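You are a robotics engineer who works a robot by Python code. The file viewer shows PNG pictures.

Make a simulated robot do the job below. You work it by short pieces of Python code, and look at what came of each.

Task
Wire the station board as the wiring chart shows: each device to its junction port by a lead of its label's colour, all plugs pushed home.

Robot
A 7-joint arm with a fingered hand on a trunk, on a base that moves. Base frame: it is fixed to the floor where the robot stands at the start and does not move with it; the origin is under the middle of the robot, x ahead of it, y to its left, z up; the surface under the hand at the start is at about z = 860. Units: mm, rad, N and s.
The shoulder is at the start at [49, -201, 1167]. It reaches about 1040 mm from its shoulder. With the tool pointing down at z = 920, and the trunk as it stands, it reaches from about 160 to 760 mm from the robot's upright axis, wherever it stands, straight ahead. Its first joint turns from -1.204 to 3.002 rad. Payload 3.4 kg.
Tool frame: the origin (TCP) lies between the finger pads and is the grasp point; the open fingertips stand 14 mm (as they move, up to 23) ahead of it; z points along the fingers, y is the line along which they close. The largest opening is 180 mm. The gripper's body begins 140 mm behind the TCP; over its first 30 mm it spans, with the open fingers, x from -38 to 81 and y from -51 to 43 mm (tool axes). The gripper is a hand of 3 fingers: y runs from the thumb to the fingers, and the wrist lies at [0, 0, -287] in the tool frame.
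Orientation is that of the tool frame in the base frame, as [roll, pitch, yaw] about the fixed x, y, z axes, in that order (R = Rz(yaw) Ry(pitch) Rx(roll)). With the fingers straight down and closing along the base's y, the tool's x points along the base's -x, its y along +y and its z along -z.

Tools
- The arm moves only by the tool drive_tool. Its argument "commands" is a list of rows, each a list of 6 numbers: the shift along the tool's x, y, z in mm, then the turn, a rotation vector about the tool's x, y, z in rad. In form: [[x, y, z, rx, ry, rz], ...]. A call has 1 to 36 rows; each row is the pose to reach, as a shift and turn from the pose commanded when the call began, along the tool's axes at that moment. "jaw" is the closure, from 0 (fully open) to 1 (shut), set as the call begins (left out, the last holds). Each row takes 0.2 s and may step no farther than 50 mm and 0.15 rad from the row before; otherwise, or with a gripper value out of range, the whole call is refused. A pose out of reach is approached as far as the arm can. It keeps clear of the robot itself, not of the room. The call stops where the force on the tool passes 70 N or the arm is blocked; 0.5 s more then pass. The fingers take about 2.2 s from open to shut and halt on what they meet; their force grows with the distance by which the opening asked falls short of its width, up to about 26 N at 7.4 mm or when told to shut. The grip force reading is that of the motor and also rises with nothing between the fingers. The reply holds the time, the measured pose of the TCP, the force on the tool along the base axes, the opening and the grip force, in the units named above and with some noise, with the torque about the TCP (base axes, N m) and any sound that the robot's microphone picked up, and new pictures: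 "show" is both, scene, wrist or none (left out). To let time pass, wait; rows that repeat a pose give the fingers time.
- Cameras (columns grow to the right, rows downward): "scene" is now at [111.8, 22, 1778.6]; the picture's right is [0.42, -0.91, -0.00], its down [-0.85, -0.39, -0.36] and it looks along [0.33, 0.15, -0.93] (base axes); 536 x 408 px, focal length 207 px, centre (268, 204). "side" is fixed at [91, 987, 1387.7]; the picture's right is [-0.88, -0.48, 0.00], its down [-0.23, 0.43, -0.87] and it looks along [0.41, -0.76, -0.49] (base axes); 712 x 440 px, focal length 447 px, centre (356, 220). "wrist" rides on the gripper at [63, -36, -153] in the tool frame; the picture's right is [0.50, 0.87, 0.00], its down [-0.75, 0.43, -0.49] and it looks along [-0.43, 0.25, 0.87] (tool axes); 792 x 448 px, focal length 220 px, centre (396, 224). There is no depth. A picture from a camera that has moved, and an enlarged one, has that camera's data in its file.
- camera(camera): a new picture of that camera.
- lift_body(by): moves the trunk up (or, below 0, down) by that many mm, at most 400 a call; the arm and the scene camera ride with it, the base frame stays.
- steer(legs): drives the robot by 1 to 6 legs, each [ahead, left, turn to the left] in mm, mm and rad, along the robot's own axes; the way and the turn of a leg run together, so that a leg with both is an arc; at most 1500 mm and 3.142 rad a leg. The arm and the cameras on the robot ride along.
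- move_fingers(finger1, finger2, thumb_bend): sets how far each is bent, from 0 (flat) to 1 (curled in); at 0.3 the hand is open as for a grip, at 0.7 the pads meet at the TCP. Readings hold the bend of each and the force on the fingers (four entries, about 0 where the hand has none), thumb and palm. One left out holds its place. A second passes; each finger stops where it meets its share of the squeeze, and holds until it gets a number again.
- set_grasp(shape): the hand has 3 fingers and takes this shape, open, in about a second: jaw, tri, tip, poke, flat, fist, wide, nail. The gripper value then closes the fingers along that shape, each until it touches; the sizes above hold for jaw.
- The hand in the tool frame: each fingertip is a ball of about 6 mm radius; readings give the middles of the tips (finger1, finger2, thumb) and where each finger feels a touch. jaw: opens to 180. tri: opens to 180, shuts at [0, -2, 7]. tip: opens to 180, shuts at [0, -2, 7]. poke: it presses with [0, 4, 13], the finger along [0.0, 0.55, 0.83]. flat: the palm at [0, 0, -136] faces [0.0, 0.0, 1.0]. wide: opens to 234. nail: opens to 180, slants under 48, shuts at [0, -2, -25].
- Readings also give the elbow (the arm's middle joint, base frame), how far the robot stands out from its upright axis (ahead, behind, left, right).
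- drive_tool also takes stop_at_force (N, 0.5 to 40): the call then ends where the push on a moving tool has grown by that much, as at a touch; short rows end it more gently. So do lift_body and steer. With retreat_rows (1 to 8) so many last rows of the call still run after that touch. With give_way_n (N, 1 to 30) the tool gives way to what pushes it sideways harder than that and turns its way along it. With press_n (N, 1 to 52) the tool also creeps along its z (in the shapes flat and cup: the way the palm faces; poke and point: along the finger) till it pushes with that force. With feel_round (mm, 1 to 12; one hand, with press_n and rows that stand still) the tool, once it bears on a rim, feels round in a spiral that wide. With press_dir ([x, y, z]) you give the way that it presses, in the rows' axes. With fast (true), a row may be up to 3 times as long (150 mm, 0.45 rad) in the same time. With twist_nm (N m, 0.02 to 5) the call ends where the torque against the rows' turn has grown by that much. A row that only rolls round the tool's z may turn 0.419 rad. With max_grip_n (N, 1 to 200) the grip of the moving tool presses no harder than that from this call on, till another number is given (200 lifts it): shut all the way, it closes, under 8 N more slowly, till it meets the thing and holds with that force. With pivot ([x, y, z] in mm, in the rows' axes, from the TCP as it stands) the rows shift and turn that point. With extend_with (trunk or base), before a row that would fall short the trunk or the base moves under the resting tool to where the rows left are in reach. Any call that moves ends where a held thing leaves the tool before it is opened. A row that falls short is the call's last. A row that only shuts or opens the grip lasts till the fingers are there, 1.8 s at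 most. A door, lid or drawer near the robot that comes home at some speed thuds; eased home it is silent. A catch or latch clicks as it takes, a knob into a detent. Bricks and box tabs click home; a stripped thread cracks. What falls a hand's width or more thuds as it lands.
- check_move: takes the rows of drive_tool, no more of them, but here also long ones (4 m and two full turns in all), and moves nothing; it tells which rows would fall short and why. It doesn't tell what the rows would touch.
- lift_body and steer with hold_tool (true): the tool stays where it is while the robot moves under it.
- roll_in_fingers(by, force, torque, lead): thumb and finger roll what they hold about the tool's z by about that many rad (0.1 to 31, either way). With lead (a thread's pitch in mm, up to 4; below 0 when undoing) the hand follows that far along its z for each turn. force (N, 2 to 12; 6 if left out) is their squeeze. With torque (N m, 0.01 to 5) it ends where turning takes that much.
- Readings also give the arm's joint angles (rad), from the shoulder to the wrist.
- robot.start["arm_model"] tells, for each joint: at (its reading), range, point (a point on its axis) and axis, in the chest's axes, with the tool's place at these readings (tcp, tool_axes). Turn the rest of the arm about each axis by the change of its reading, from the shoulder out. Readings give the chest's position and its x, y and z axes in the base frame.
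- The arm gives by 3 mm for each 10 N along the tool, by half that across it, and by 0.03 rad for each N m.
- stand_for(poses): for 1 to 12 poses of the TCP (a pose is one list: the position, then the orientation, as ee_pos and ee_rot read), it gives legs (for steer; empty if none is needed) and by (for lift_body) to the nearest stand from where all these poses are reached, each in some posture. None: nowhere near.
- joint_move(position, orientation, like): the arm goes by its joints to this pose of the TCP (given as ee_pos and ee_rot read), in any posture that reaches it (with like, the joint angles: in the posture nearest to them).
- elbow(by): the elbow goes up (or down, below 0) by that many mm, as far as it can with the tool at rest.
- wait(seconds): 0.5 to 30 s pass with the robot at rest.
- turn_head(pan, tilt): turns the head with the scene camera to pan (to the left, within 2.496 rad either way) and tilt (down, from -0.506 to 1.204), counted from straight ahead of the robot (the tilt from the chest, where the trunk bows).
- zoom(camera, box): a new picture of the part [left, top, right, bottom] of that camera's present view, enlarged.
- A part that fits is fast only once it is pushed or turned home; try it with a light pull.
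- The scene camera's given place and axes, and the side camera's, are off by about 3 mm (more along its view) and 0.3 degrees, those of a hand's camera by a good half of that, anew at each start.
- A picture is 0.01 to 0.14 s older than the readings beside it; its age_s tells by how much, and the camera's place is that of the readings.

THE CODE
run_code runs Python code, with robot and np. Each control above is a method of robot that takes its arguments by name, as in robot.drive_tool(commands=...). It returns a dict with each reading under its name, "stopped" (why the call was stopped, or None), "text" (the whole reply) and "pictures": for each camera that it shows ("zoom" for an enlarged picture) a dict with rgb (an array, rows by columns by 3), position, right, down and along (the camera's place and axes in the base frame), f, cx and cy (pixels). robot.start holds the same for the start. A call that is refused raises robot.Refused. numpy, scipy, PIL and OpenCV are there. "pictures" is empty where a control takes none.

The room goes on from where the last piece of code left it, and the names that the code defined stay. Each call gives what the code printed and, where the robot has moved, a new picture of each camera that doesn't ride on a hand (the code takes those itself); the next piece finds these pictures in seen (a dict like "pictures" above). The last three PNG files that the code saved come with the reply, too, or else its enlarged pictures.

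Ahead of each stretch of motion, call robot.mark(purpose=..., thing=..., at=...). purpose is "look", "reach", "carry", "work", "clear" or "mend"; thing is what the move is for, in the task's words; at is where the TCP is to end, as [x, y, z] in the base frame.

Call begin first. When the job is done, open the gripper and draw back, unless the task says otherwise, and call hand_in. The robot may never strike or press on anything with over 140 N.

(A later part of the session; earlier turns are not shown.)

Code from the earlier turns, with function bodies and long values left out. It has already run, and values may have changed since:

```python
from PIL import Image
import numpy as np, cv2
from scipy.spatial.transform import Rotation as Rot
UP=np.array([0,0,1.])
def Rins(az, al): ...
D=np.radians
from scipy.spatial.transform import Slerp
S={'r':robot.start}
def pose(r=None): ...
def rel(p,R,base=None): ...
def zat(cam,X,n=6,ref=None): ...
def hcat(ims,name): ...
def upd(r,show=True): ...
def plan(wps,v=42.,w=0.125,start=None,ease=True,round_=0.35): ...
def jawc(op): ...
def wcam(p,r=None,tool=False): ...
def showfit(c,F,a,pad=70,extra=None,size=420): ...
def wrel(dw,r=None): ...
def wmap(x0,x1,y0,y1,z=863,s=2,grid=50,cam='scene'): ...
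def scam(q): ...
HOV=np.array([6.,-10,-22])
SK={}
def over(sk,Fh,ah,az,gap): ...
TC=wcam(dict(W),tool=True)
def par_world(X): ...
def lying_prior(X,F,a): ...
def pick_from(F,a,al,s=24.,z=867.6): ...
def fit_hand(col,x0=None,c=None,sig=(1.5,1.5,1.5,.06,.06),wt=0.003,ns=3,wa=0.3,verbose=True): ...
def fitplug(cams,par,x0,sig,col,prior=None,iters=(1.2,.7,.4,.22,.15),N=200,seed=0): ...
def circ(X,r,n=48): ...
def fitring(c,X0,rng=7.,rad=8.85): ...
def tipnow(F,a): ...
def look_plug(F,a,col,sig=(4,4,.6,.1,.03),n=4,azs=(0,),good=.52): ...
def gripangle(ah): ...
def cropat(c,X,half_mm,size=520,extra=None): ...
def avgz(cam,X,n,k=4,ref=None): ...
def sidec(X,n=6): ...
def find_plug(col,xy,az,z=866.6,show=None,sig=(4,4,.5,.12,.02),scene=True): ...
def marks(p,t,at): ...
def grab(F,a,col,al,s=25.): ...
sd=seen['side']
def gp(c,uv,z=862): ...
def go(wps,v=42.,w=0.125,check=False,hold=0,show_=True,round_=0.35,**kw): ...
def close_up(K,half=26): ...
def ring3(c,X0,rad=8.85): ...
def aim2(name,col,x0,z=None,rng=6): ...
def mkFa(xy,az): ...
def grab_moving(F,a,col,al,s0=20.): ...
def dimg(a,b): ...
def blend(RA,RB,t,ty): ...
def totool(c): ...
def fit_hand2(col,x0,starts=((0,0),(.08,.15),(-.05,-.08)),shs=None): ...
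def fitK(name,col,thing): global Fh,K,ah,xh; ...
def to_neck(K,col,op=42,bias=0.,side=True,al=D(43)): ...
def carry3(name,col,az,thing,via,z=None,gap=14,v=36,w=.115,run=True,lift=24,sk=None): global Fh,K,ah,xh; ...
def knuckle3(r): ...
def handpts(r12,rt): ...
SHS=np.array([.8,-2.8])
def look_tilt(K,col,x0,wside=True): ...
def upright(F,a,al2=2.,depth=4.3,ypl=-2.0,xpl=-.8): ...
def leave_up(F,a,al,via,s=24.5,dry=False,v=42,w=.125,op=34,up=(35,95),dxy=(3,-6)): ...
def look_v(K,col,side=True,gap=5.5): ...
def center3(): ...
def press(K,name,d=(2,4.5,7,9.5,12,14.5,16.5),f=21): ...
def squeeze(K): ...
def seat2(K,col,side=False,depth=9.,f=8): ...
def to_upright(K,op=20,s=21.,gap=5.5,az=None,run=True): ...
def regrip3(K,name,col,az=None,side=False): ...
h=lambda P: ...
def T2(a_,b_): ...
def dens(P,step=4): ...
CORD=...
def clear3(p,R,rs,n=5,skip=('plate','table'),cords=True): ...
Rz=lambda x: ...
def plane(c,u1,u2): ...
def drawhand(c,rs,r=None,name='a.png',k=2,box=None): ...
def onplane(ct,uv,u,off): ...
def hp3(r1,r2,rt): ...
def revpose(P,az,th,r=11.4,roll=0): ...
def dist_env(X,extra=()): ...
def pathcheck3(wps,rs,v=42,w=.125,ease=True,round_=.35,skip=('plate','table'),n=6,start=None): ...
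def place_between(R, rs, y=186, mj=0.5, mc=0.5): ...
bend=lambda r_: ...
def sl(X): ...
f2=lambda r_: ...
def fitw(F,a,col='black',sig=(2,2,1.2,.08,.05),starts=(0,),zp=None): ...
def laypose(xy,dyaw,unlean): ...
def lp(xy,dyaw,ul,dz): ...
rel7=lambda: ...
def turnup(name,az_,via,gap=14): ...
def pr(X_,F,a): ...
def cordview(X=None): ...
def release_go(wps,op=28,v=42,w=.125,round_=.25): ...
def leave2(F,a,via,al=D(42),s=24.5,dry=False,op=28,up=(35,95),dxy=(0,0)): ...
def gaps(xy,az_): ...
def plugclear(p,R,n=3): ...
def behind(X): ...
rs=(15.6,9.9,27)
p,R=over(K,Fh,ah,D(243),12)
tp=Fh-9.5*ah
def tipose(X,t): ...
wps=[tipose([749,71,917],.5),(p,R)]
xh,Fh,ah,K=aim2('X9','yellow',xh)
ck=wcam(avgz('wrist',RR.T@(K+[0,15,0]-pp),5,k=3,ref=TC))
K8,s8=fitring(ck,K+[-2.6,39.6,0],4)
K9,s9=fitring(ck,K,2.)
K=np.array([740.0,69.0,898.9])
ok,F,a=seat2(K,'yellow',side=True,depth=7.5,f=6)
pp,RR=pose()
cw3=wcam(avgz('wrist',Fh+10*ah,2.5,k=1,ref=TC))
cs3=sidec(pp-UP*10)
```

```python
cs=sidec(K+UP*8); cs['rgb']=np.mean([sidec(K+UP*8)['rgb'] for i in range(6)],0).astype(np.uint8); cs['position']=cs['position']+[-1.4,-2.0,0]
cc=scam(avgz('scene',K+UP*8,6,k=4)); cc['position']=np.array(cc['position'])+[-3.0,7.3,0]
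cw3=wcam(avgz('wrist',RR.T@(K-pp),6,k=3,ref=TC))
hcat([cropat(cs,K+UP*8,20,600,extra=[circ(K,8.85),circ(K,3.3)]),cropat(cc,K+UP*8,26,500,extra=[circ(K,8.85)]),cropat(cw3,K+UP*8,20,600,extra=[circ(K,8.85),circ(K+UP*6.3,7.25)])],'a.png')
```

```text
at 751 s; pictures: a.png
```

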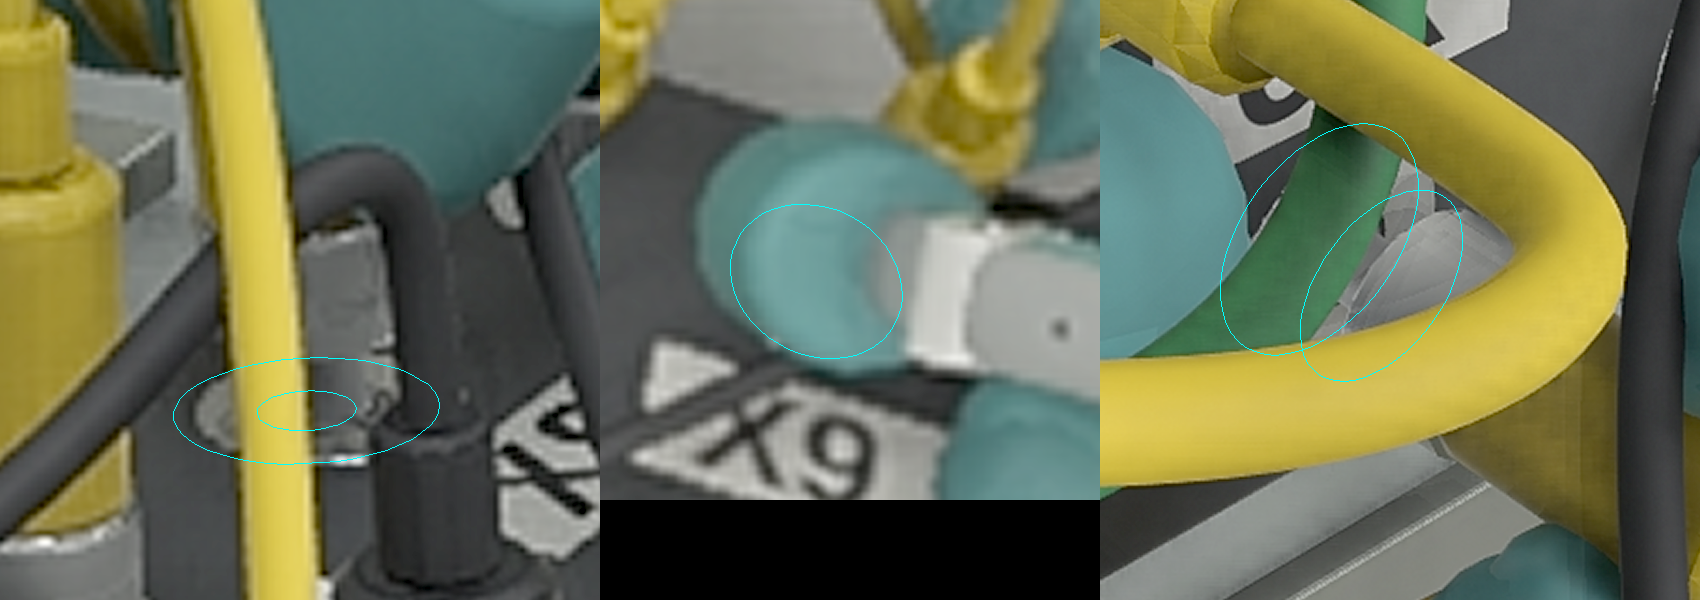

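```python
def upright2(K,name,col,az=None,op=17,side=True,gap=6.):
    pl=to_upright(K,az=az,run=False,gap=gap); t=robot.check_move(commands=[[float(x) for x in rel(*q)] for q in pl])['text']
    print(t[:21],sorted([c_ for q in pl for c_ in clear3(*q,(6.3+op/2,)*3,3,skip=('plate','table','J'),cords=False)])[:2],clear3(*pl[-1],(6.3+op/2,)*3,4,skip=('plate','table','J')))
    if not t.startswith('every'): return None
    marks('reach','body of the plug in '+name,pl[-1][0]); r=to_upright(K,az=az,op=op,gap=gap)
    F,a,ims,e=look_v(K,col,side=side); pp,RR=pose(); cw3=wcam(avgz('wrist',np.array([0,0,7.]),3,k=1,ref=TC))
    hcat(ims+[cropat(cw3,K+UP*26,45,500)],'a.png'); return F,a,e
F,a,e=upright2(K,'X9','yellow',az=D(243))
```

```text
every row is in reach [(6.9, 'plugX10', 'th_2'), (7.1, 'plugX10', 'th_3')] [(-6.4, 'cX10@84', 'f1_2'), (8.6, 'plugX8', 'f1_2'), (9.0, 'cX8@12', 'f1_4'), (11.8, 'plugX10', 'th_2')]
t 753.3 stop: None | p [739.3, 67.4, 933.4] F [0.2, 0.1, 1.0] M [0.0, 0.01, -0.04] open 16.4 grip 0.0 
   ff [0.2, 0.0, 0.0, 0.0, 0.0, 0.1] tips [[13.1, 8.3, 8.7], [-12.9, 8.0, 6.6], [0.0, -14.9, 6.8]] q [1.419, 0.686, -1.607, 1.381, 1.468, -1.419, -0.394]
   >> ["joints allow a turn about the tool's z of: [3.316, -2.443]", 'stops so far: 1']
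  off [-0.1  1.4] gap 4.3 tilt [-20.1   0.1] neck-K [-14.1   1.5  39.9] sc 0.917
  off [0.2 0. ] gap 6.2 tilt [  7.3 -11.7] neck-K [ 5.7 -8.7 43. ] sc 0.693
axis at tips (tool) [ 8.3 -0.8 10.6]
at 753 s; pictures: scene, side, a.png
```

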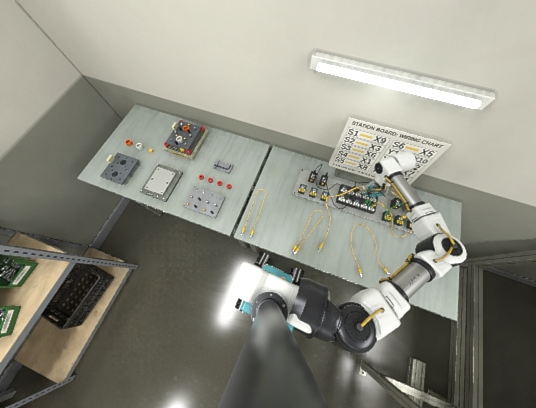

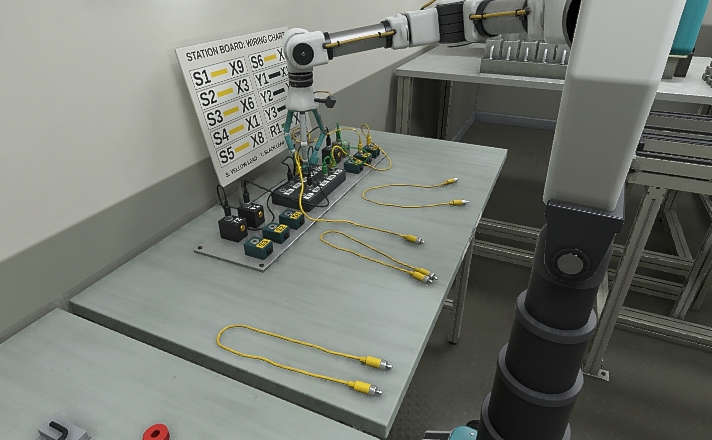

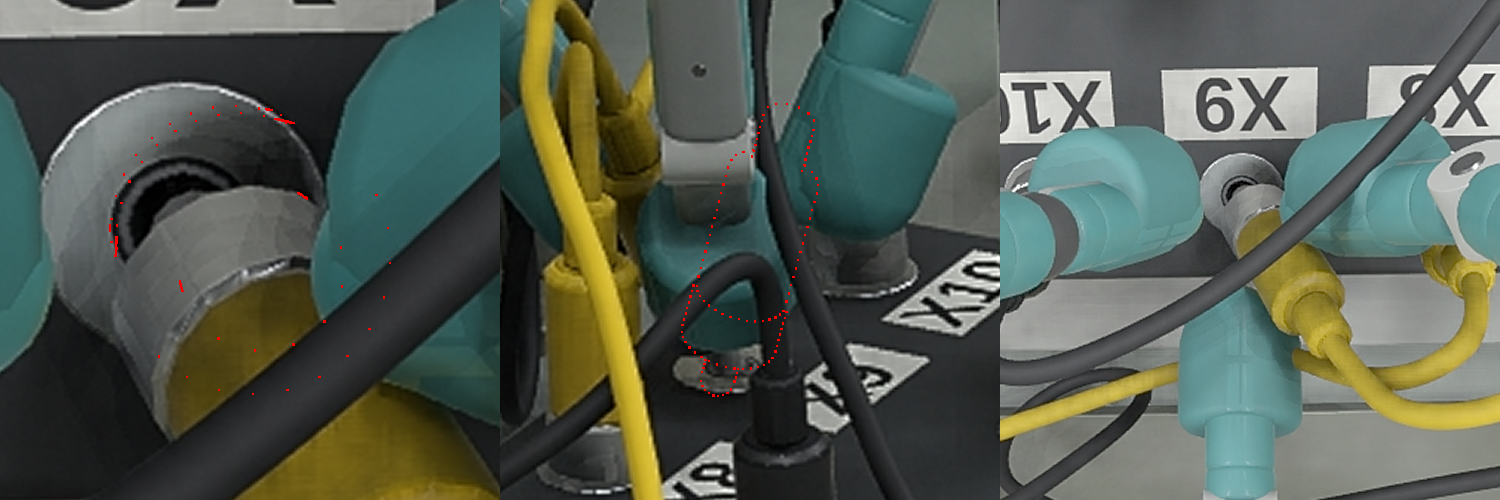

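```python
def fitlean(K,col,azs=(63,),tls=(26,18),side=True):
    pp,RR=pose(); M=K+UP*22; cw=wcam(avgz('wrist',RR.T@(M-pp),4,k=2,ref=TC)); cams=[cw]
    if side: cs=zat('side',M,6,ref=sd); cs['shift']=5; cams.append(cs)
    def pr(X_,F,a): return .003*((X_[:,5:]-SHS)**2).sum(1)+.03*((F-7*a-K)[:,:2]**2).sum(1)+.02*((F-7*a-K)[:,2])**2
    out=[]
    for i,(tl,az_) in enumerate([(t_,z_) for t_ in tls for z_ in azs]):
        a_=np.array([np.sin(D(tl))*np.cos(D(az_)),np.sin(D(tl))*np.sin(D(az_)),np.cos(D(tl))])
        out.append(fitplug(cams,par_world,[*(K+23*a_),D(az_+180),D(90-tl),*SHS],(1.3,1.3,1.,.14,.06,1,1),col,prior=pr,N=240,seed=i,iters=(.9,.6,.4,.25,.2)))
    out.sort(key=lambda o:-o[3])
    for o in out: print('lean az %.0f tilt %.1f'%((np.degrees(o[0][3])+180)%360,90-np.degrees(o[0][4])),'tip-K',(o[1]-7*o[2]-K).round(1),round(o[3],3))
    x,F,a,sc=out[0]; hcat([showfit(cw,F,a,size=600,pad=120)]+([showfit(cs,F+x[5]*cs['right']+x[6]*cs['down'],a,size=600,pad=80)] if side else []),'a.png'); return F,a
F,a=fitlean(K,'yellow',azs=(55,75)); pp,RR=pose(); Pc=F+a*(pp[2]-8.5-F[2])/a[2]; print('axis at tips',RR.T@(Pc-pp))
print(clear3(np.r_[Pc[:2],pp[2]-1.5],RR,(15.3,)*3,5,skip=('plate','table','J')))
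```

```text
lean az 65 tilt 19.0 tip-K [ 0.3 -0.4  0. ] 0.894
lean az 65 tilt 19.0 tip-K [ 0.3 -0.4  0. ] 0.894
lean az 65 tilt 19.0 tip-K [ 0.3 -0.4 -0. ] 0.894
lean az 64 tilt 19.5 tip-K [ 0.2 -0.5 -0. ] 0.893
axis at tips [-0.02 10.44  8.45]
[(-2.0, 'plugX8', 'f1_2'), (1.9, 'cX8@0', 'f1_3'), (2.5, 'cX10@92', 'f1_3'), (9.4, 'chart', 'f2_13'), (14.6, 'plugX10', 'th_3')]
at 753 s; pictures: a.png
```

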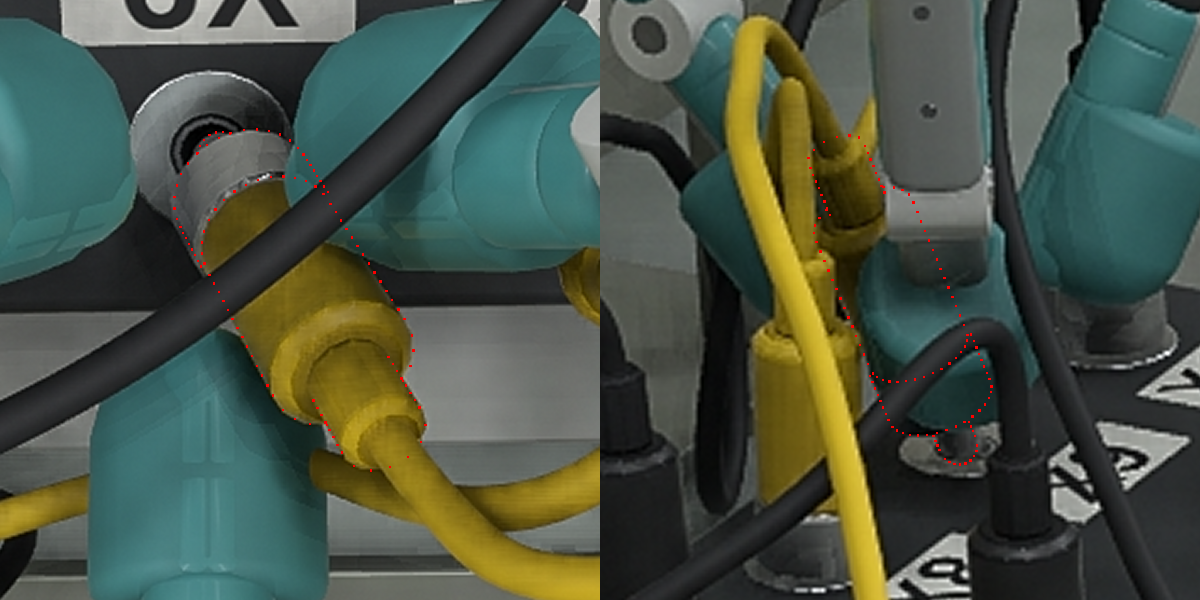

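```python
def recenter(K,Pc,name,frac=.92,yaw=0,op=18,over_=1.2):
    pp,RR=pose(); dC=(Pc-pp)*frac; dC[2]=-1.2
    pl=[(pp+dC*k,Rz(D(yaw*j))@RR) for k,j in ((.2,0),(.55,.3),(.85,.75),(1,1))]; print(clear3(*pl[-1],(6.3+op/2,)*3,3,skip=('plate','table','J')))
    r=upd(robot.drive_tool(commands=[[float(x) for x in rel(*q)] for q in pl],jaw=jawc(op),max_grip_n=22))
    p1,R1=pose(); u_=dC*[1,1,0]/np.linalg.norm(dC[:2]); tgt=np.array([K[0],K[1],p1[2]])-u_*(2.+over_); d=tgt-p1
    pl=[(p1,R1),(p1,R1)]+[(p1+d*k,Rz(D(-yaw*k))@R1) for k in (.18,.42,.66,.87,1)]
    return upd(robot.drive_tool(commands=[[float(x) for x in rel(*q)] for q in pl],jaw=jawc(11)))
r=recenter(K,Pc,'X9',yaw=9); print(center3())
F,a=fitlean(K,'yellow',azs=(65,),tls=(4,10))
```

```text
[(-2.5, 'cX10@92', 'f1_3'), (2.8, 'plugX8', 'f1_2'), (7.5, 'cX8@4', 'f1_3')]
t 754.6 stop: None | p [742.5, 76.5, 931.9] F [0.8, 0.0, -0.6] M [0.01, 0.0, -0.02] open 16.6 grip 0.1 
   ff [0.0, 0.0, 0.1, 0.1, 0.0, 0.1] tips [[13.1, 8.3, 8.7], [-13.2, 7.9, 6.9], [0.0, -14.9, 6.8]] q [1.415, 0.661, -1.604, 1.354, 1.468, -1.421, -0.555]
   >> ["joints allow a turn about the tool's z of: [3.491, -2.443]", 'stops so far: 1']
t 757.1 stop: None | p [739.6, 69.2, 933.3] F [1.0, 3.2, 1.5] M [0.06, -0.07, -0.03] open 14.1 grip 13.0 
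   ff [13.9, 13.7, 0.1, 0.0, 10.1, 0.0] tips [[9.1, 6.0, 6.4], [-10.5, 4.5, 5.8], [0.6, -10.3, 4.8]] q [1.429, 0.689, -1.62, 1.379, 1.482, -1.405, -0.401]
   >> ['touch: [[5.5, 4.5, 6.6], [-6.5, 4.3, 6.1], [-0.8, -6.0, 6.4]]', "joints allow a turn about the tool's z of: [3.316, -2.443]", 'stops so far: 1']
(array([-0.34,  0.56]), np.float64(10.897564709864035))
lean az 61 tilt 1.9 tip-K [ 0.2  0.3 -0.1] 0.698
lean az 81 tilt 11.1 tip-K [ 0.  -0.1 -0. ] 0.652
at 757 s; pictures: scene, side, a.png
```

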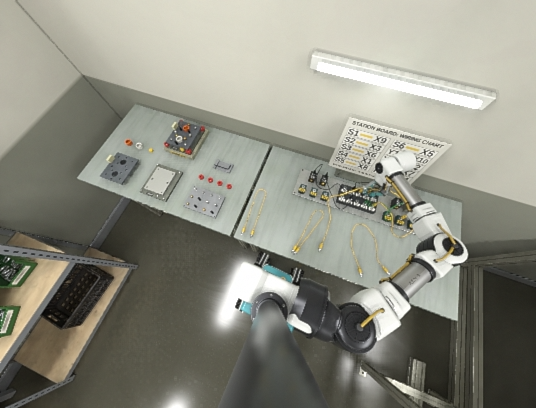

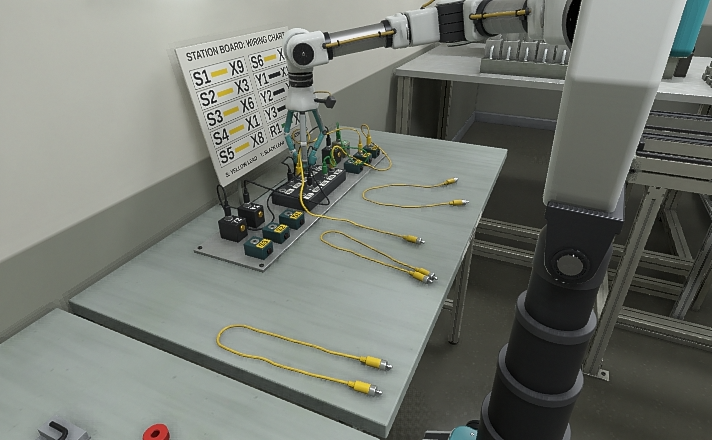

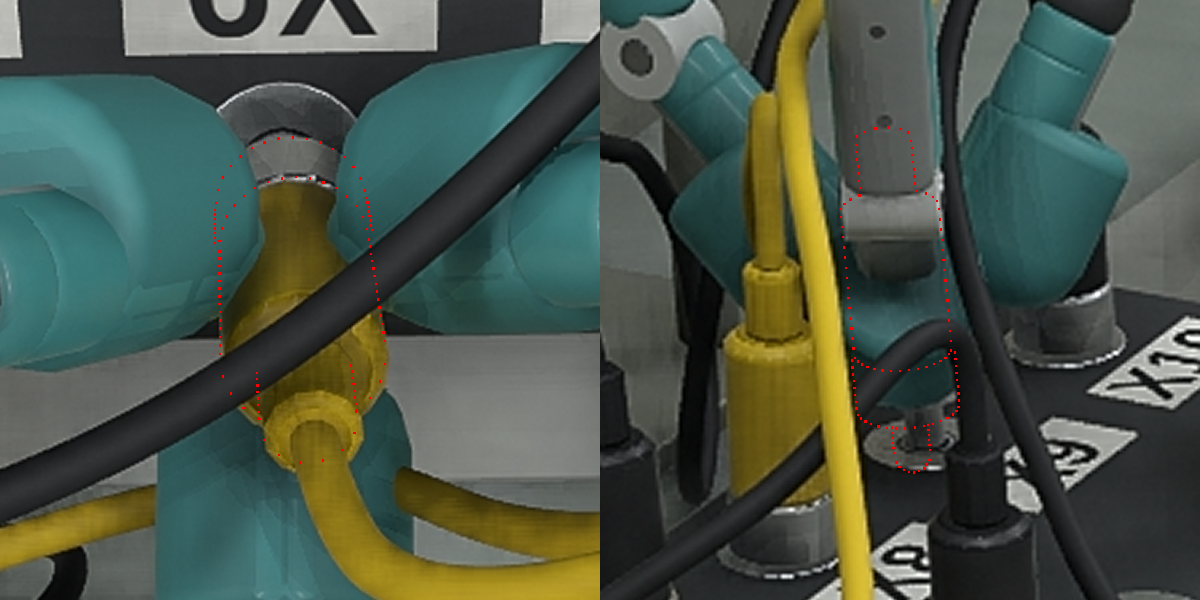

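```python
marks('work','yellow plug in X9',pose()[0]-UP*7)
r=upd(robot.drive_tool(commands=[wrel([0,0,0])],jaw=1.0,max_grip_n=22)); ff=r['finger forces']
if min(ff[0],ff[1],ff[4])>8: press(K,'X9')
cw2,cs2=cordview(); hcat(close_up(K),'c.png')
```

```text
t 757.6 stop: None | p [739.5, 69.0, 932.9] F [2.1, 3.9, 2.8] M [0.11, -0.06, 0.0] open 14.3 grip 22.1 
   ff [21.4, 21.3, 0.0, 0.0, 17.9, 0.0] tips [[9.1, 6.0, 6.4], [-9.4, 5.1, 5.9], [0.0, -9.4, 5.2]] q [1.429, 0.686, -1.621, 1.375, 1.48, -1.408, -0.401]
   >> ['mean force: [1.46, 3.43, 2.49]', 'touch: [[5.5, 4.6, 6.0], [-6.7, 2.8, 6.1], [0.3, -5.5, 5.4]]', "joints allow a turn about the tool's z of: [3.316, -2.443]", 'stops so far: 1']
centre [0.1 0.9] r 10.3 to socket [ 0.1 -0.9  0. ]
t 759.5 stop: None | p [740.5, 68.6, 925.7] F [-0.2, 3.4, 14.6] M [0.15, -0.07, 0.02] open 14.5 grip 22.1 
   ff [24.1, 21.7, 0.1, 0.0, 20.2, 0.0] tips [[9.1, 6.0, 6.4], [-9.4, 5.1, 5.9], [0.0, -9.4, 5.2]] q [1.412, 0.679, -1.62, 1.354, 1.471, -1.393, -0.414]
   >> ['touch: [[5.6, 4.4, 5.1], [-7.2, 3.7, 6.3], [0.7, -6.7, 4.7]]', "joints allow a turn about the tool's z of: [3.491, -2.443]", 'heard: snap', 'stops so far: 1']
X9 SNAP
at 760 s; pictures: scene, side, a.png, b.png, c.png
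```

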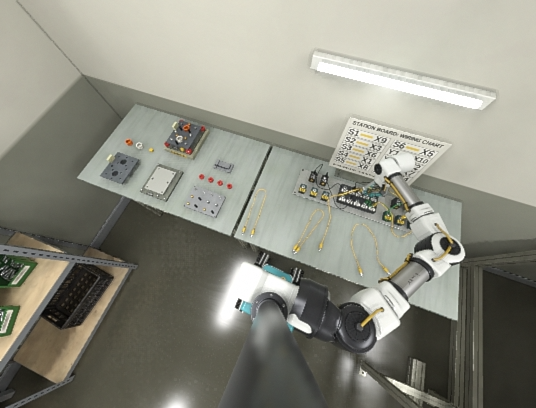

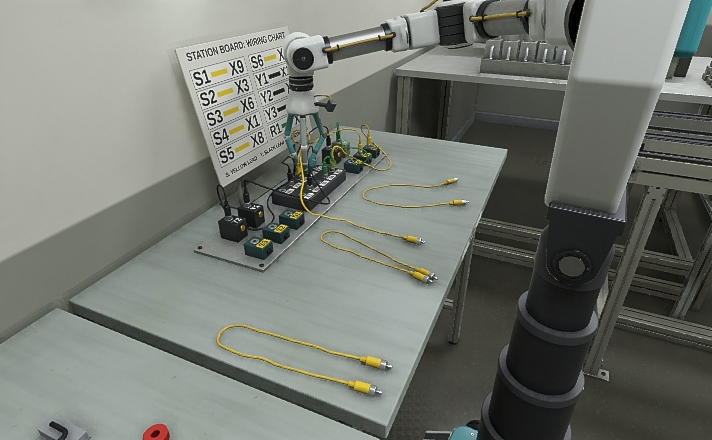

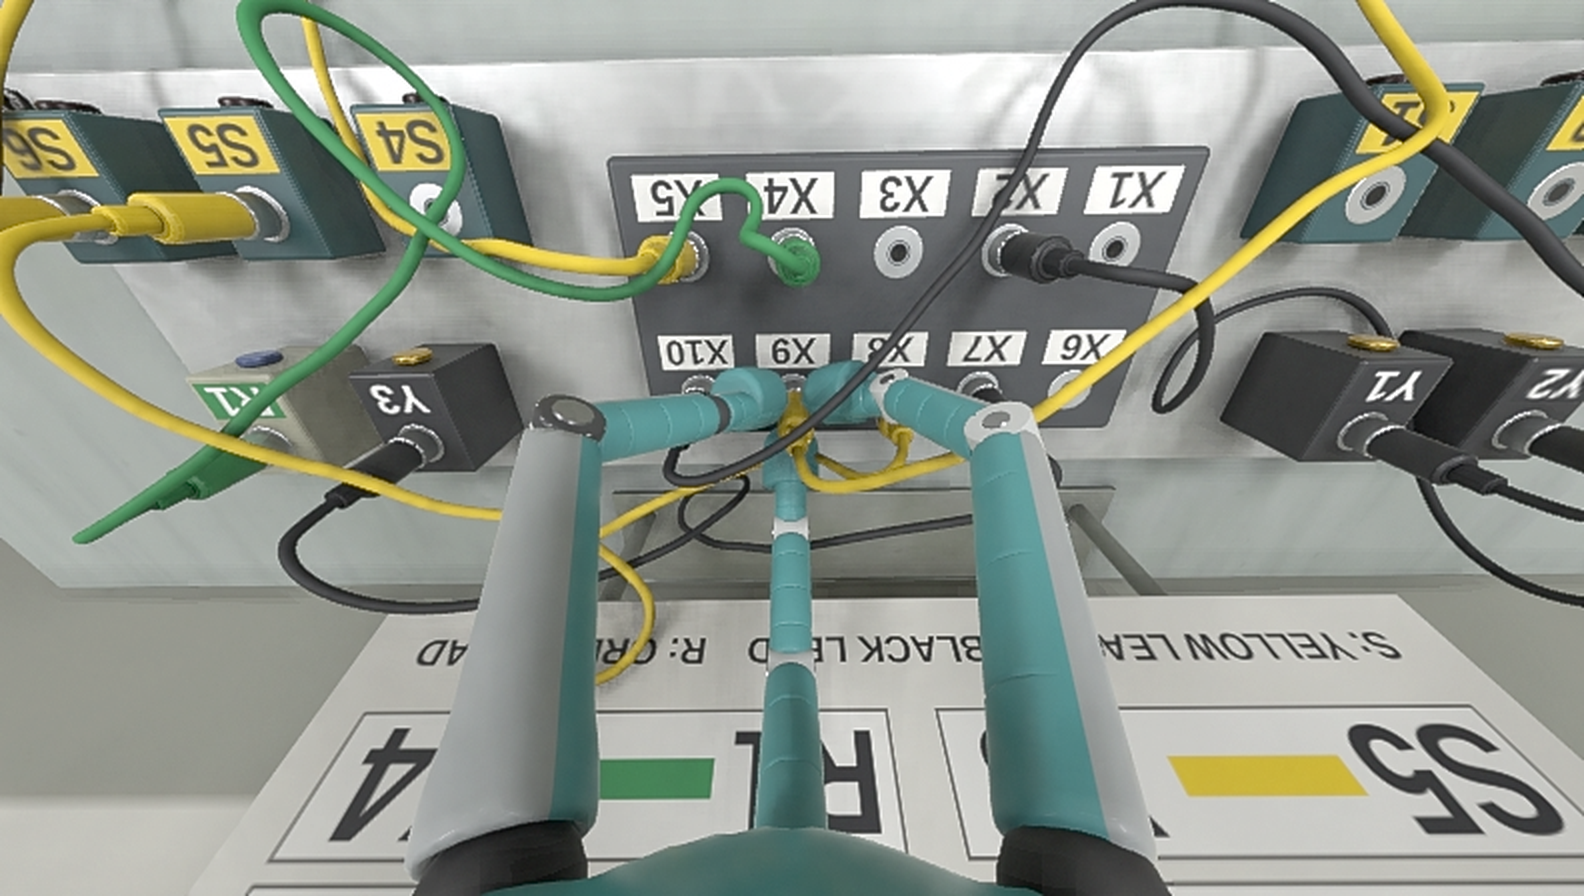

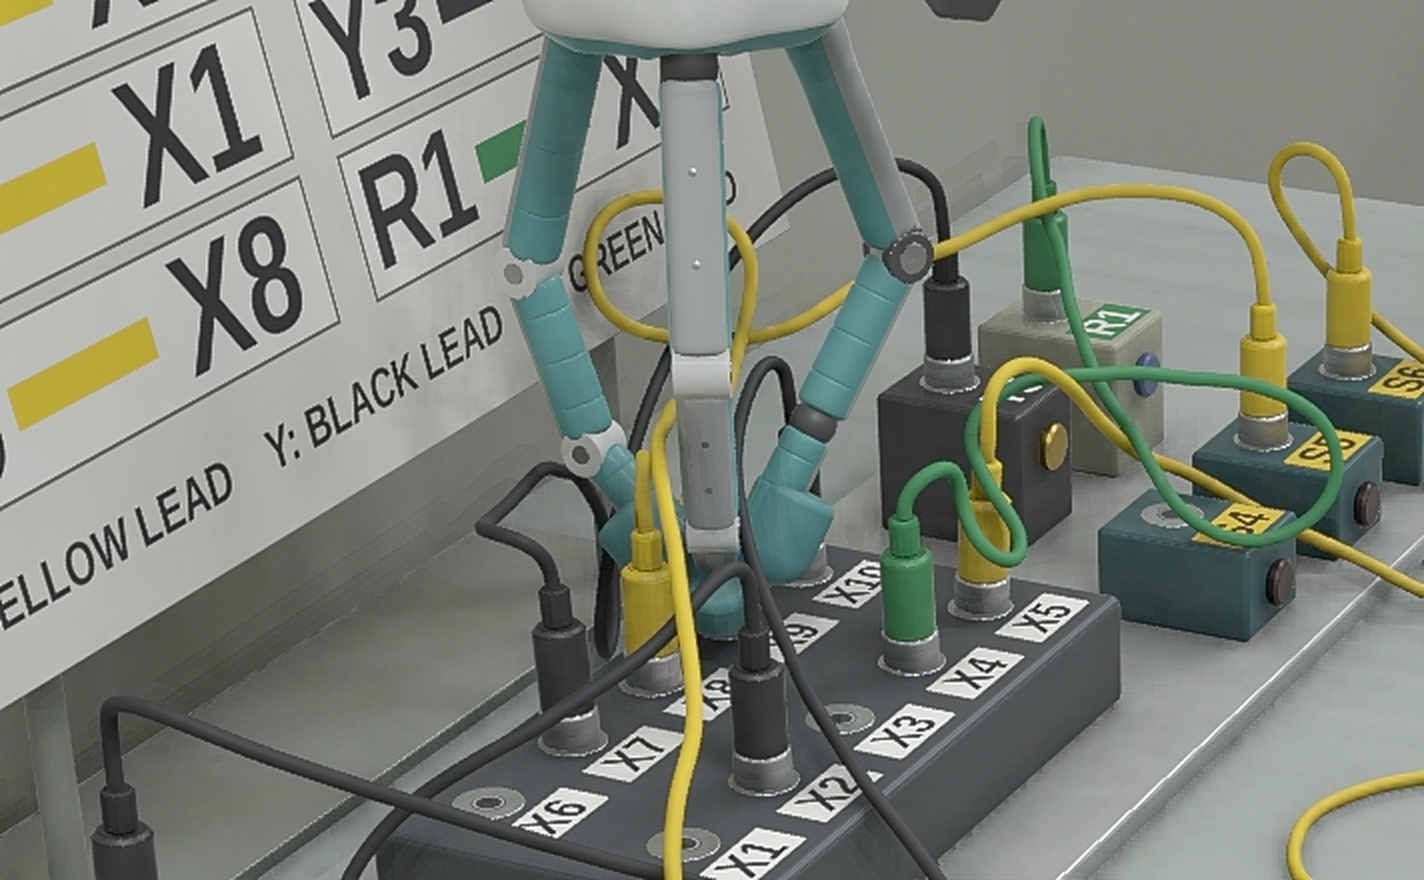

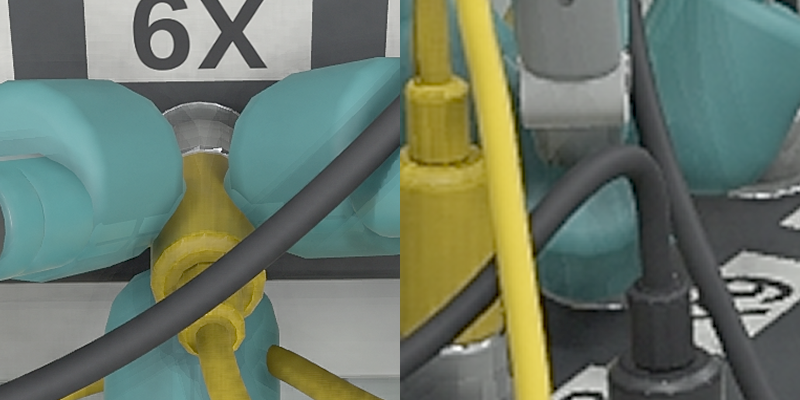

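```python
X=gp(sd,(410,238.5),866); print(X); ims=[]
FA,aA=max((find_plug('yellow',X[:2],az_,show=ims) for az_ in (165,)),key=lambda o:0); hcat(ims,'a.png')
CORD['cX9']=[(740,69,941),(742,75,958),(742,95,963),(730,125,960),(710,160,955),(685,195,947),(655,225,935),(625,238,920),(590,230,890),(560,215,865)]
via=[(680,110,1040,.18,.18),(540,190,1005,.6,.6)]
pl=leave2(FA,aA,via,dry=True,op=40,up=(45,100))
wmap(240,800,-60,460,s=1.6).save('b.png')
```

```text
[384.55 194.56 866.  ]
yellow mid [381.9 205.4 865.7] az 170.8 el -1.8 sc 0.57 [1.7 1.3]
17 rows; [(-4.4, 'cX10@84', 'f1_0', 0.02), (0.2, 'cX8@72', 'f2_0', 0.08), (5.2, 'plugX8', 'f1_1', 0.0), (7.8, 'cX9@32', 'f1_0', 0.05), (7.8, 'plugX10', 'th_1', 0.0), (9.8, 'chart', 'f2_13', 0.0)] every row is in reach
at 760 s; pictures: scene, side, a.png, b.png
```

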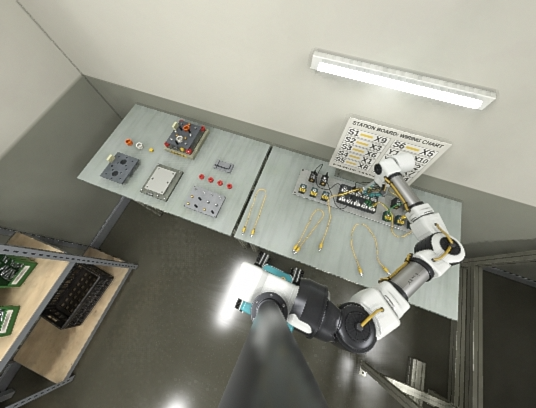

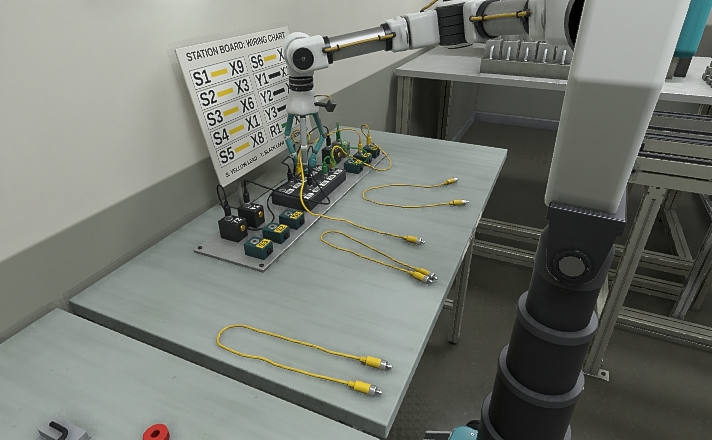

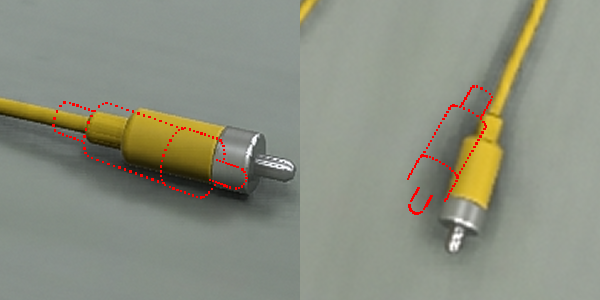

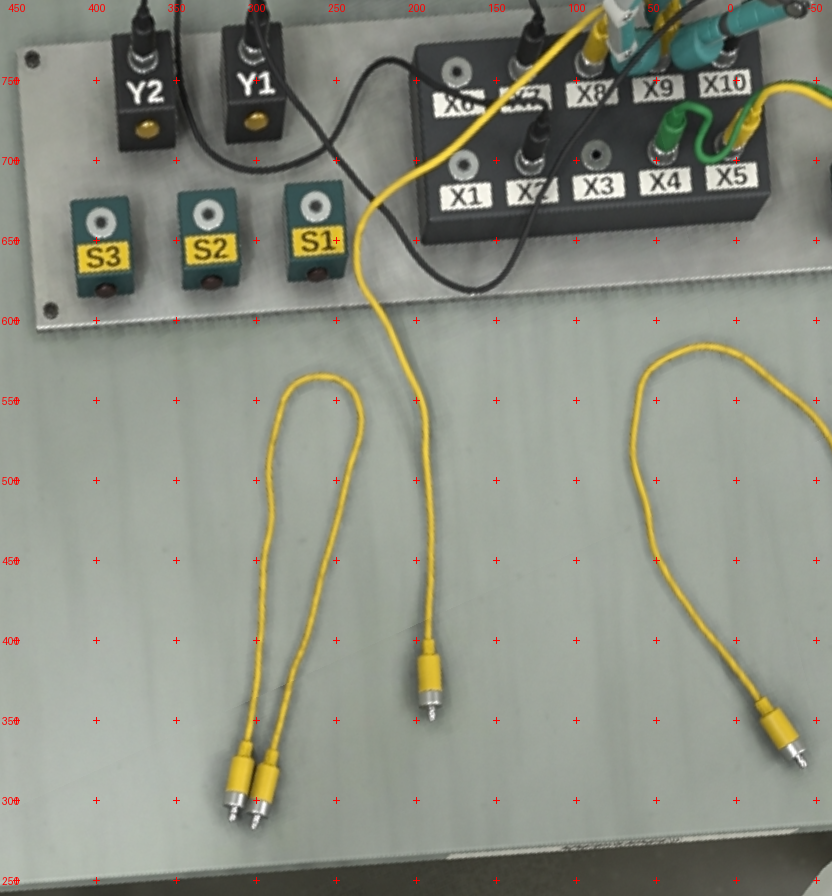

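```python
def leave3(F,a,via,al=D(42),s=24.5,dry=False,op=28,top=100,dxy=(0,0),slow=(5,13,24,38,56)):
    pp,RR=pose(); p,R=pick_from(F,a,al,s=s,z=867.3); hv=p+R@HOV; d=-R[:,2]; Fz=max(S['r']['force'][2],0); off=UP*.62*Fz*(Fz>2); dv=np.array([*dxy,0.])
    first=[(pp-off*.6,RR),(pp-off*.2,RR)]+[(pp+UP*z_+dv*min(1,z_/25),RR) for z_ in slow]
    wps=[(pp+UP*top+dv*1.5,blend(RR,R,.03,.03))]+[(np.array(x[:3],float),blend(RR,R,*x[3:])) for x in via]+[(hv+d*30+UP*8,blend(RR,R,.97,.97)),(hv,R)]
    if dry: return pathcheck3([first[-1]]+wps+[(p,R)],(6.3+op/2,)*3,round_=.25)
    pl=first+plan(wps,42,.125,start=first[-1],round_=.25)
    return upd(robot.drive_tool(commands=[[float(x) for x in rel(q+off,Q)] for q,Q in pl],jaw=jawc(op),max_grip_n=10))
FA,aA=find_plug('yellow',(374,199),183)
via=[(680,110,1040,.18,.18),(550,180,1005,.6,.6)]
pl=leave3(FA,aA,via,dry=True,op=40,dxy=(1.5,.5))
if S['reach'].startswith('every'):
    marks('reach','other plug of the lead in X9',pick_from(FA,aA,D(42))[0]); r=leave3(FA,aA,via,op=40,dxy=(1.5,.5))
    F,a,sc,c=look_plug(FA,aA,'yellow'); showfit(c,F,a,size=400,pad=300).save('a.png')
    cS=zat('side',[715,110,940],6,ref=sd); Image.fromarray(cS['rgb']).resize((1424,880),Image.LANCZOS).save('b.png')
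```

```text
yellow mid [373.3 201.1 865.5] az 183.1 el -0.6 sc 0.99 [9.  2.8]
16 rows; [(-4.1, 'cX10@92', 'f1_2', 0.0), (1.8, 'cX8@72', 'f2_0', 0.09), (5.0, 'plugX8', 'f1_1', 0.0), (6.8, 'cX9@36', 'f1_0', 0.05), (7.7, 'plugX10', 'th_1', 0.0), (9.5, 'chart', 'f2_13', 0.0)] every row is in reach
t 765.2 stop: None | p [390.6, 204.0, 899.2] F [0.3, 1.4, 0.1] M [0.0, 0.02, 0.0] open 40.1 grip 0.0 
   ff [0.0, 0.1, 0.1, 0.0, 0.1, 0.1] tips [[24.2, 12.3, 6.8], [-23.3, 12.9, 6.5], [-0.2, -27.1, 8.1]] q [1.408, 0.595, -1.873, 1.758, 2.101, -1.609, 1.049]
   >> ["joints allow a turn about the tool's z of: [2.269, -4.189]", 'stops so far: 1']
plug mid [381.06 193.98 865.79] az/el [179.37 358.48] sc 0.36 1
at 765 s; pictures: scene, side, a.png, b.png
```

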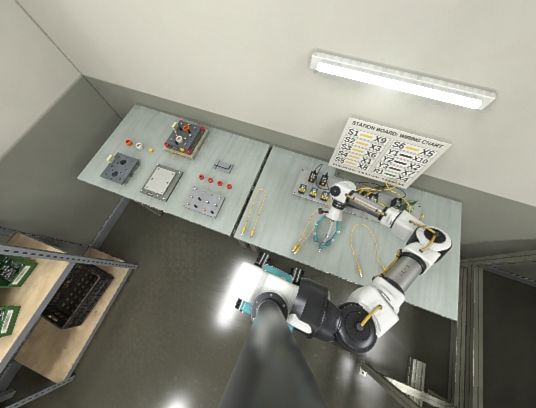

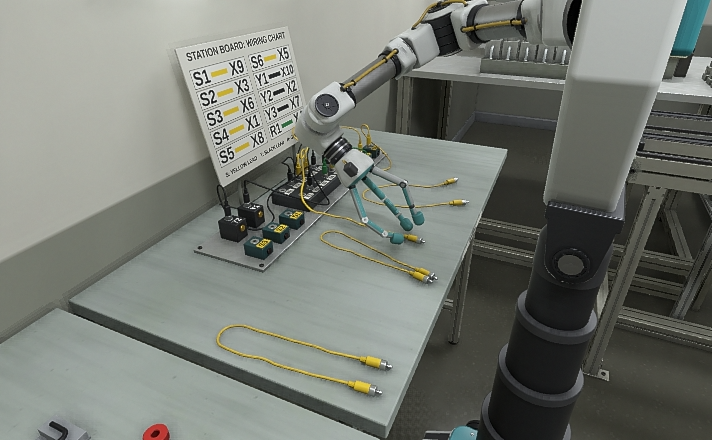

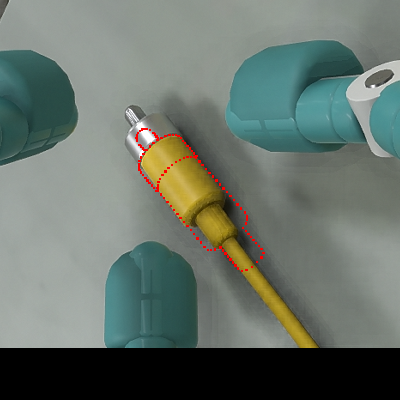

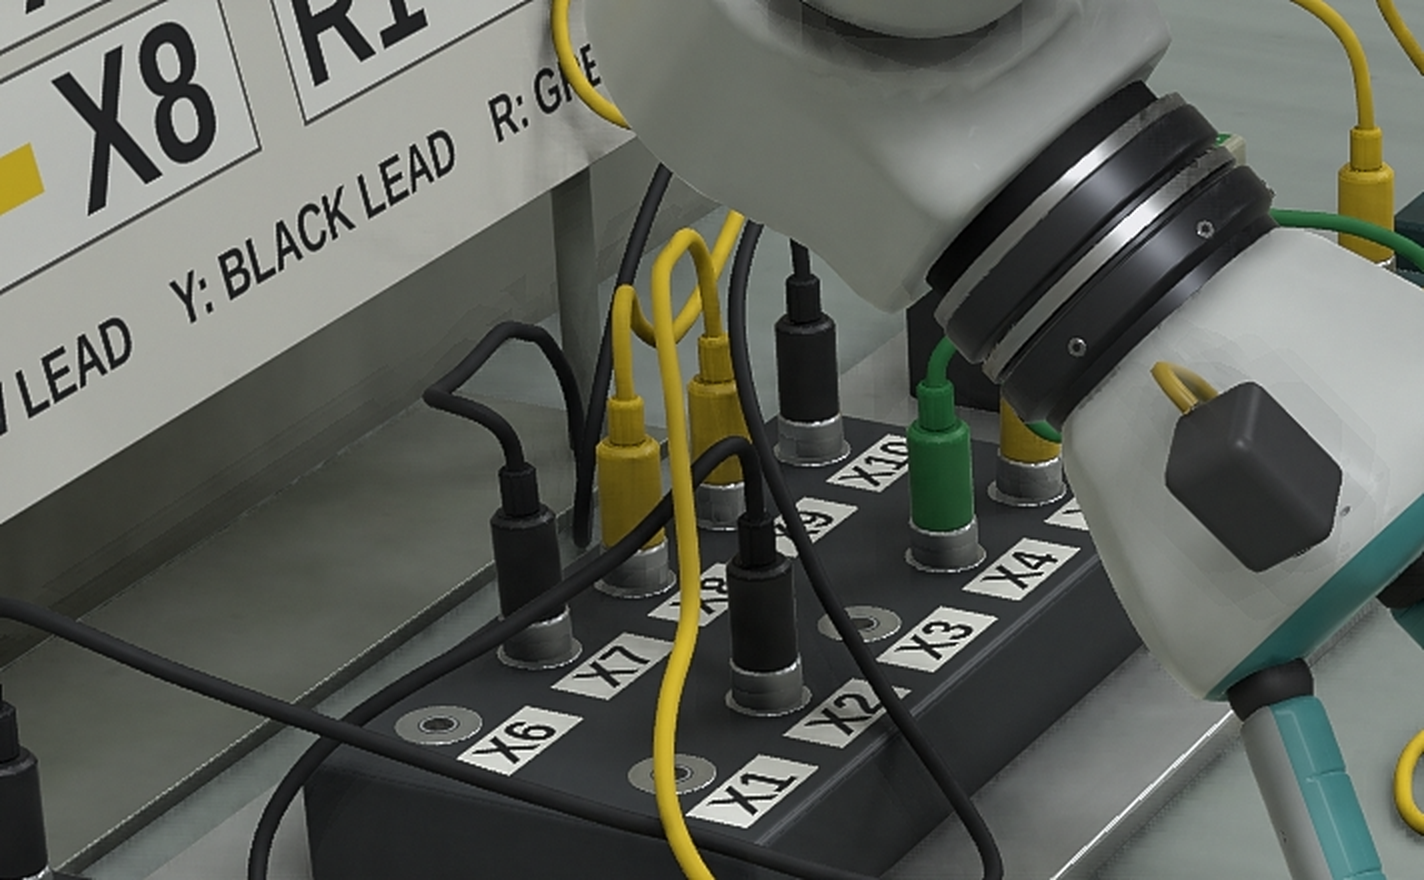

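```python
def look_plug2(F,a,col,n=4,good=.5):
    pp,RR=pose(); c=wcam(zat('wrist',RR.T@(F+16*a-pp),n,ref=TC)); az=np.arctan2(-a[1],-a[0]); out=[]; nr_=np.array([a[1],-a[0],0])
    for k,(ds,dl) in enumerate(((0,0),(-5,0),(-3,-5),(4,0),(-3,5))):
        M=F+(16+ds)*a+dl*nr_; out.append(fitplug([c],par_world,[M[0],M[1],866.6,az,0.01],(3,3,.6,.08,.03),col,prior=lying_prior,seed=k))
        if out[-1][3]>good: break
    x,F,a,sc=max(out,key=lambda o:o[3]); print('plug mid',x[:3],'az/el',np.degrees(x[3:])%360,'sc %.2f'%sc,len(out)); showfit(c,F,a,size=400,pad=300).save('b.png')
    return F,a,sc
F,a,sc=look_plug2(FA+[0,-5,0],aA,'yellow')
if sc>.47: xh,Fh,ah,ga=grab(F,a,'yellow',D(42),s=24.5)
```

```text
plug mid [372.88 194.61 866.52] az/el [176.85   1.62] sc 0.49 5
t 768.3 stop: stopped in row 13: the force on the tool changed by as much as was asked; the commanded pose now lies on the row's line, as far along as the tool got | p [382.5, 195.3, 878.2] F [-0.2, -0.1, 2.0] M [-0.02, 0.01, 0.0] open 18.7 grip 0.0 
   ff [1.1, 1.1, 0.0, 0.0, 0.1, 0.0] tips [[12.8, 7.1, 7.5], [-12.0, 7.2, 6.3], [0.2, -16.2, 6.2]] q [1.368, 0.656, -1.878, 1.765, 2.084, -1.543, 1.068]
   >> ['touch: [[10.7, 10.0, 13.9], [-10.1, 9.8, 14.7], -]', "joints allow a turn about the tool's z of: [2.269, -4.189]", 'stops so far: 1', "stopped in row 13: the force on the tool changed by as much as was asked; the commanded pose now lies on the row's line, as far along as the tool got"]
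tips [[382.3, 208.1, 867.9], [382.0, 183.3, 868.6]]
t 769.2 stop: None | p [382.3, 195.3, 878.0] F [0.5, -0.4, 1.3] M [0.03, 0.01, -0.01] open 9.1 grip 5.5 
   ff [5.7, 5.5, 0.0, 0.1, 0.0, 0.0] tips [[10.9, 4.9, 8.7], [-10.4, 5.3, 9.1], [0.2, -16.2, 6.2]] q [1.368, 0.656, -1.878, 1.765, 2.084, -1.543, 1.068]
   >> ['mean force: [0.39, 0.08, 2.11]', 'touch: [[7.2, 5.5, 11.9], [-7.0, 6.1, 9.8], -]', 'stops so far: 1']
[[379.7, 206.4, 868.6], [378.5, 185.1, 868.0]]
hand fit [-0.36  4.94 11.23] yaw/al [ 0.2  40.25] s_pinch 25.9 high 1.4 sc 0.414 tip [ -0.24 -16.71  36.8 ] others [([-7.8, 23.5], 0.406)]
grip angle (26.8, 21.3)
at 769 s; pictures: scene, side, b.png, a.png
```

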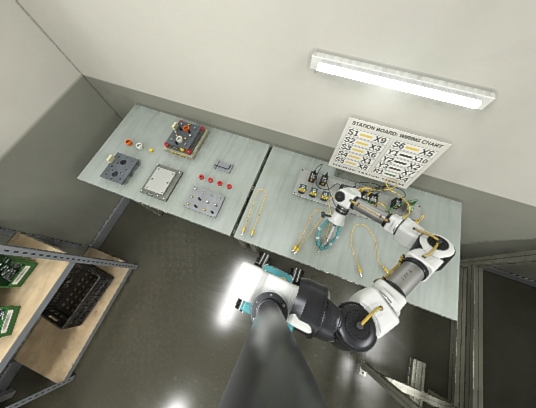

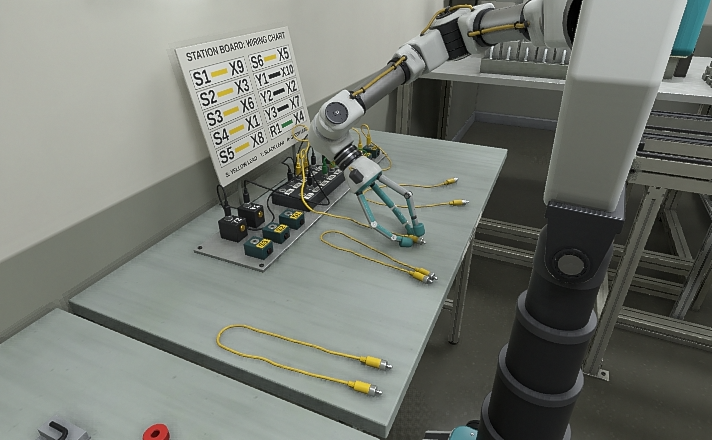

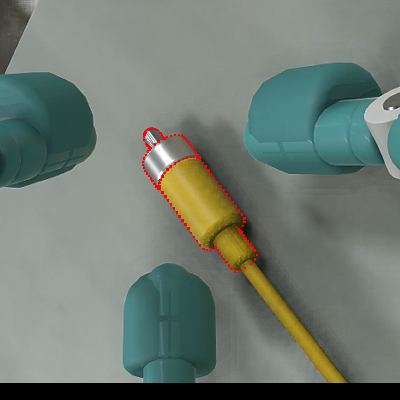

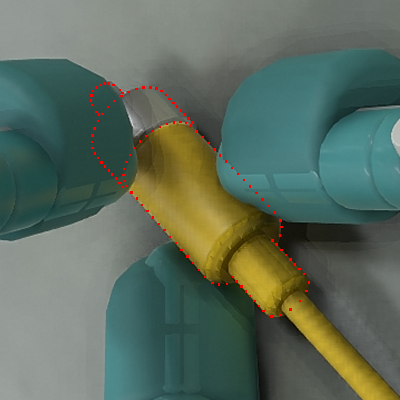

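```python
CORD['cY1']=[(734,311,954),(733,311,968),(724,309,974),(704,297,968),(679,273,955),(660,259,943),(640,234,928),(620,205,905)]
CORD['cX9']=[(740,69,941),(742,75,960),(738,95,966),(722,130,958),(695,170,945),(672,205,938),(640,235,932),(612,240,915),(585,220,885),(555,202,863)]
def plancarry(name,az_,via,gap=14,lift=24,v=36,w=.115,rs=(12.5,12.5,16)):
    pp,RR=pose(); p,R=over(SK[name],Fh,ah,D(az_),gap); d=np.array(via[0][:3])-pp; d[2]=0; d/=np.linalg.norm(d)
    wps=[(pp+UP*lift+d*4,blend(RR,R,.03,0))]+[((p+np.array(q[1:4],float)) if q[0]=='r' else np.array(q[:3],float),blend(RR,R,*q[-2:])) for q in via]+[(p,R)]
    print('seated',clear3(p-UP*18,R,rs,5,skip=('plate','table')),plugclear(p-UP*18,R,3)[:3]); print('upright',clear3(SK[name]+UP*27,Rins(D(az_),0),(14.8,)*3,4,skip=('plate','table','J',name)))
    pl=pathcheck3(wps,rs,v=v,w=w,n=5); print('plug',sorted([plugclear(*q,1)[0] for q in pl[2:]])[:3]); return wps
wps=plancarry('S1',158,[(440,235,945,.3,.3),(545,290,985,.7,.7),('r',-32,14,22,.97,.97)])
```

```text
seated [(4.4, 'cY1@124', 'f2_1'), (13.7, 'S1', 'th_0'), (14.2, 'cX9@220', 'f2_2'), (31.9, 'S2', 'th_3'), (43.8, 'cX10@292', 'f2_3')] [(-3.5, 'S1', 0), (8.8, 'cY1@112', 6), (23.5, 'plate', 0)]
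upright [(0.5, 'cY1@132', 'f2_3'), (4.2, 'cX9@200', 'f2_5'), (30.6, 'Y1', 'f1_3'), (35.6, 'S2', 'f1_0')]
16 rows; [(5.4, 'cY1@116', 'f2_0', 0.98), (24.4, 'cX9@216', 'f2_1', 0.98), (31.7, 'S1', 'th_0', 0.98), (45.9, 'S2', 'th_2', 0.98), (55.5, 'cX10@292', 'f2_1', 0.98)] every row is in reach
plug [(5.6, 'cY1@110', 4), (13.9, 'cY1@112', 3), (33.0, 'S1', 0)]
at 769 s; pictures: scene, side
```

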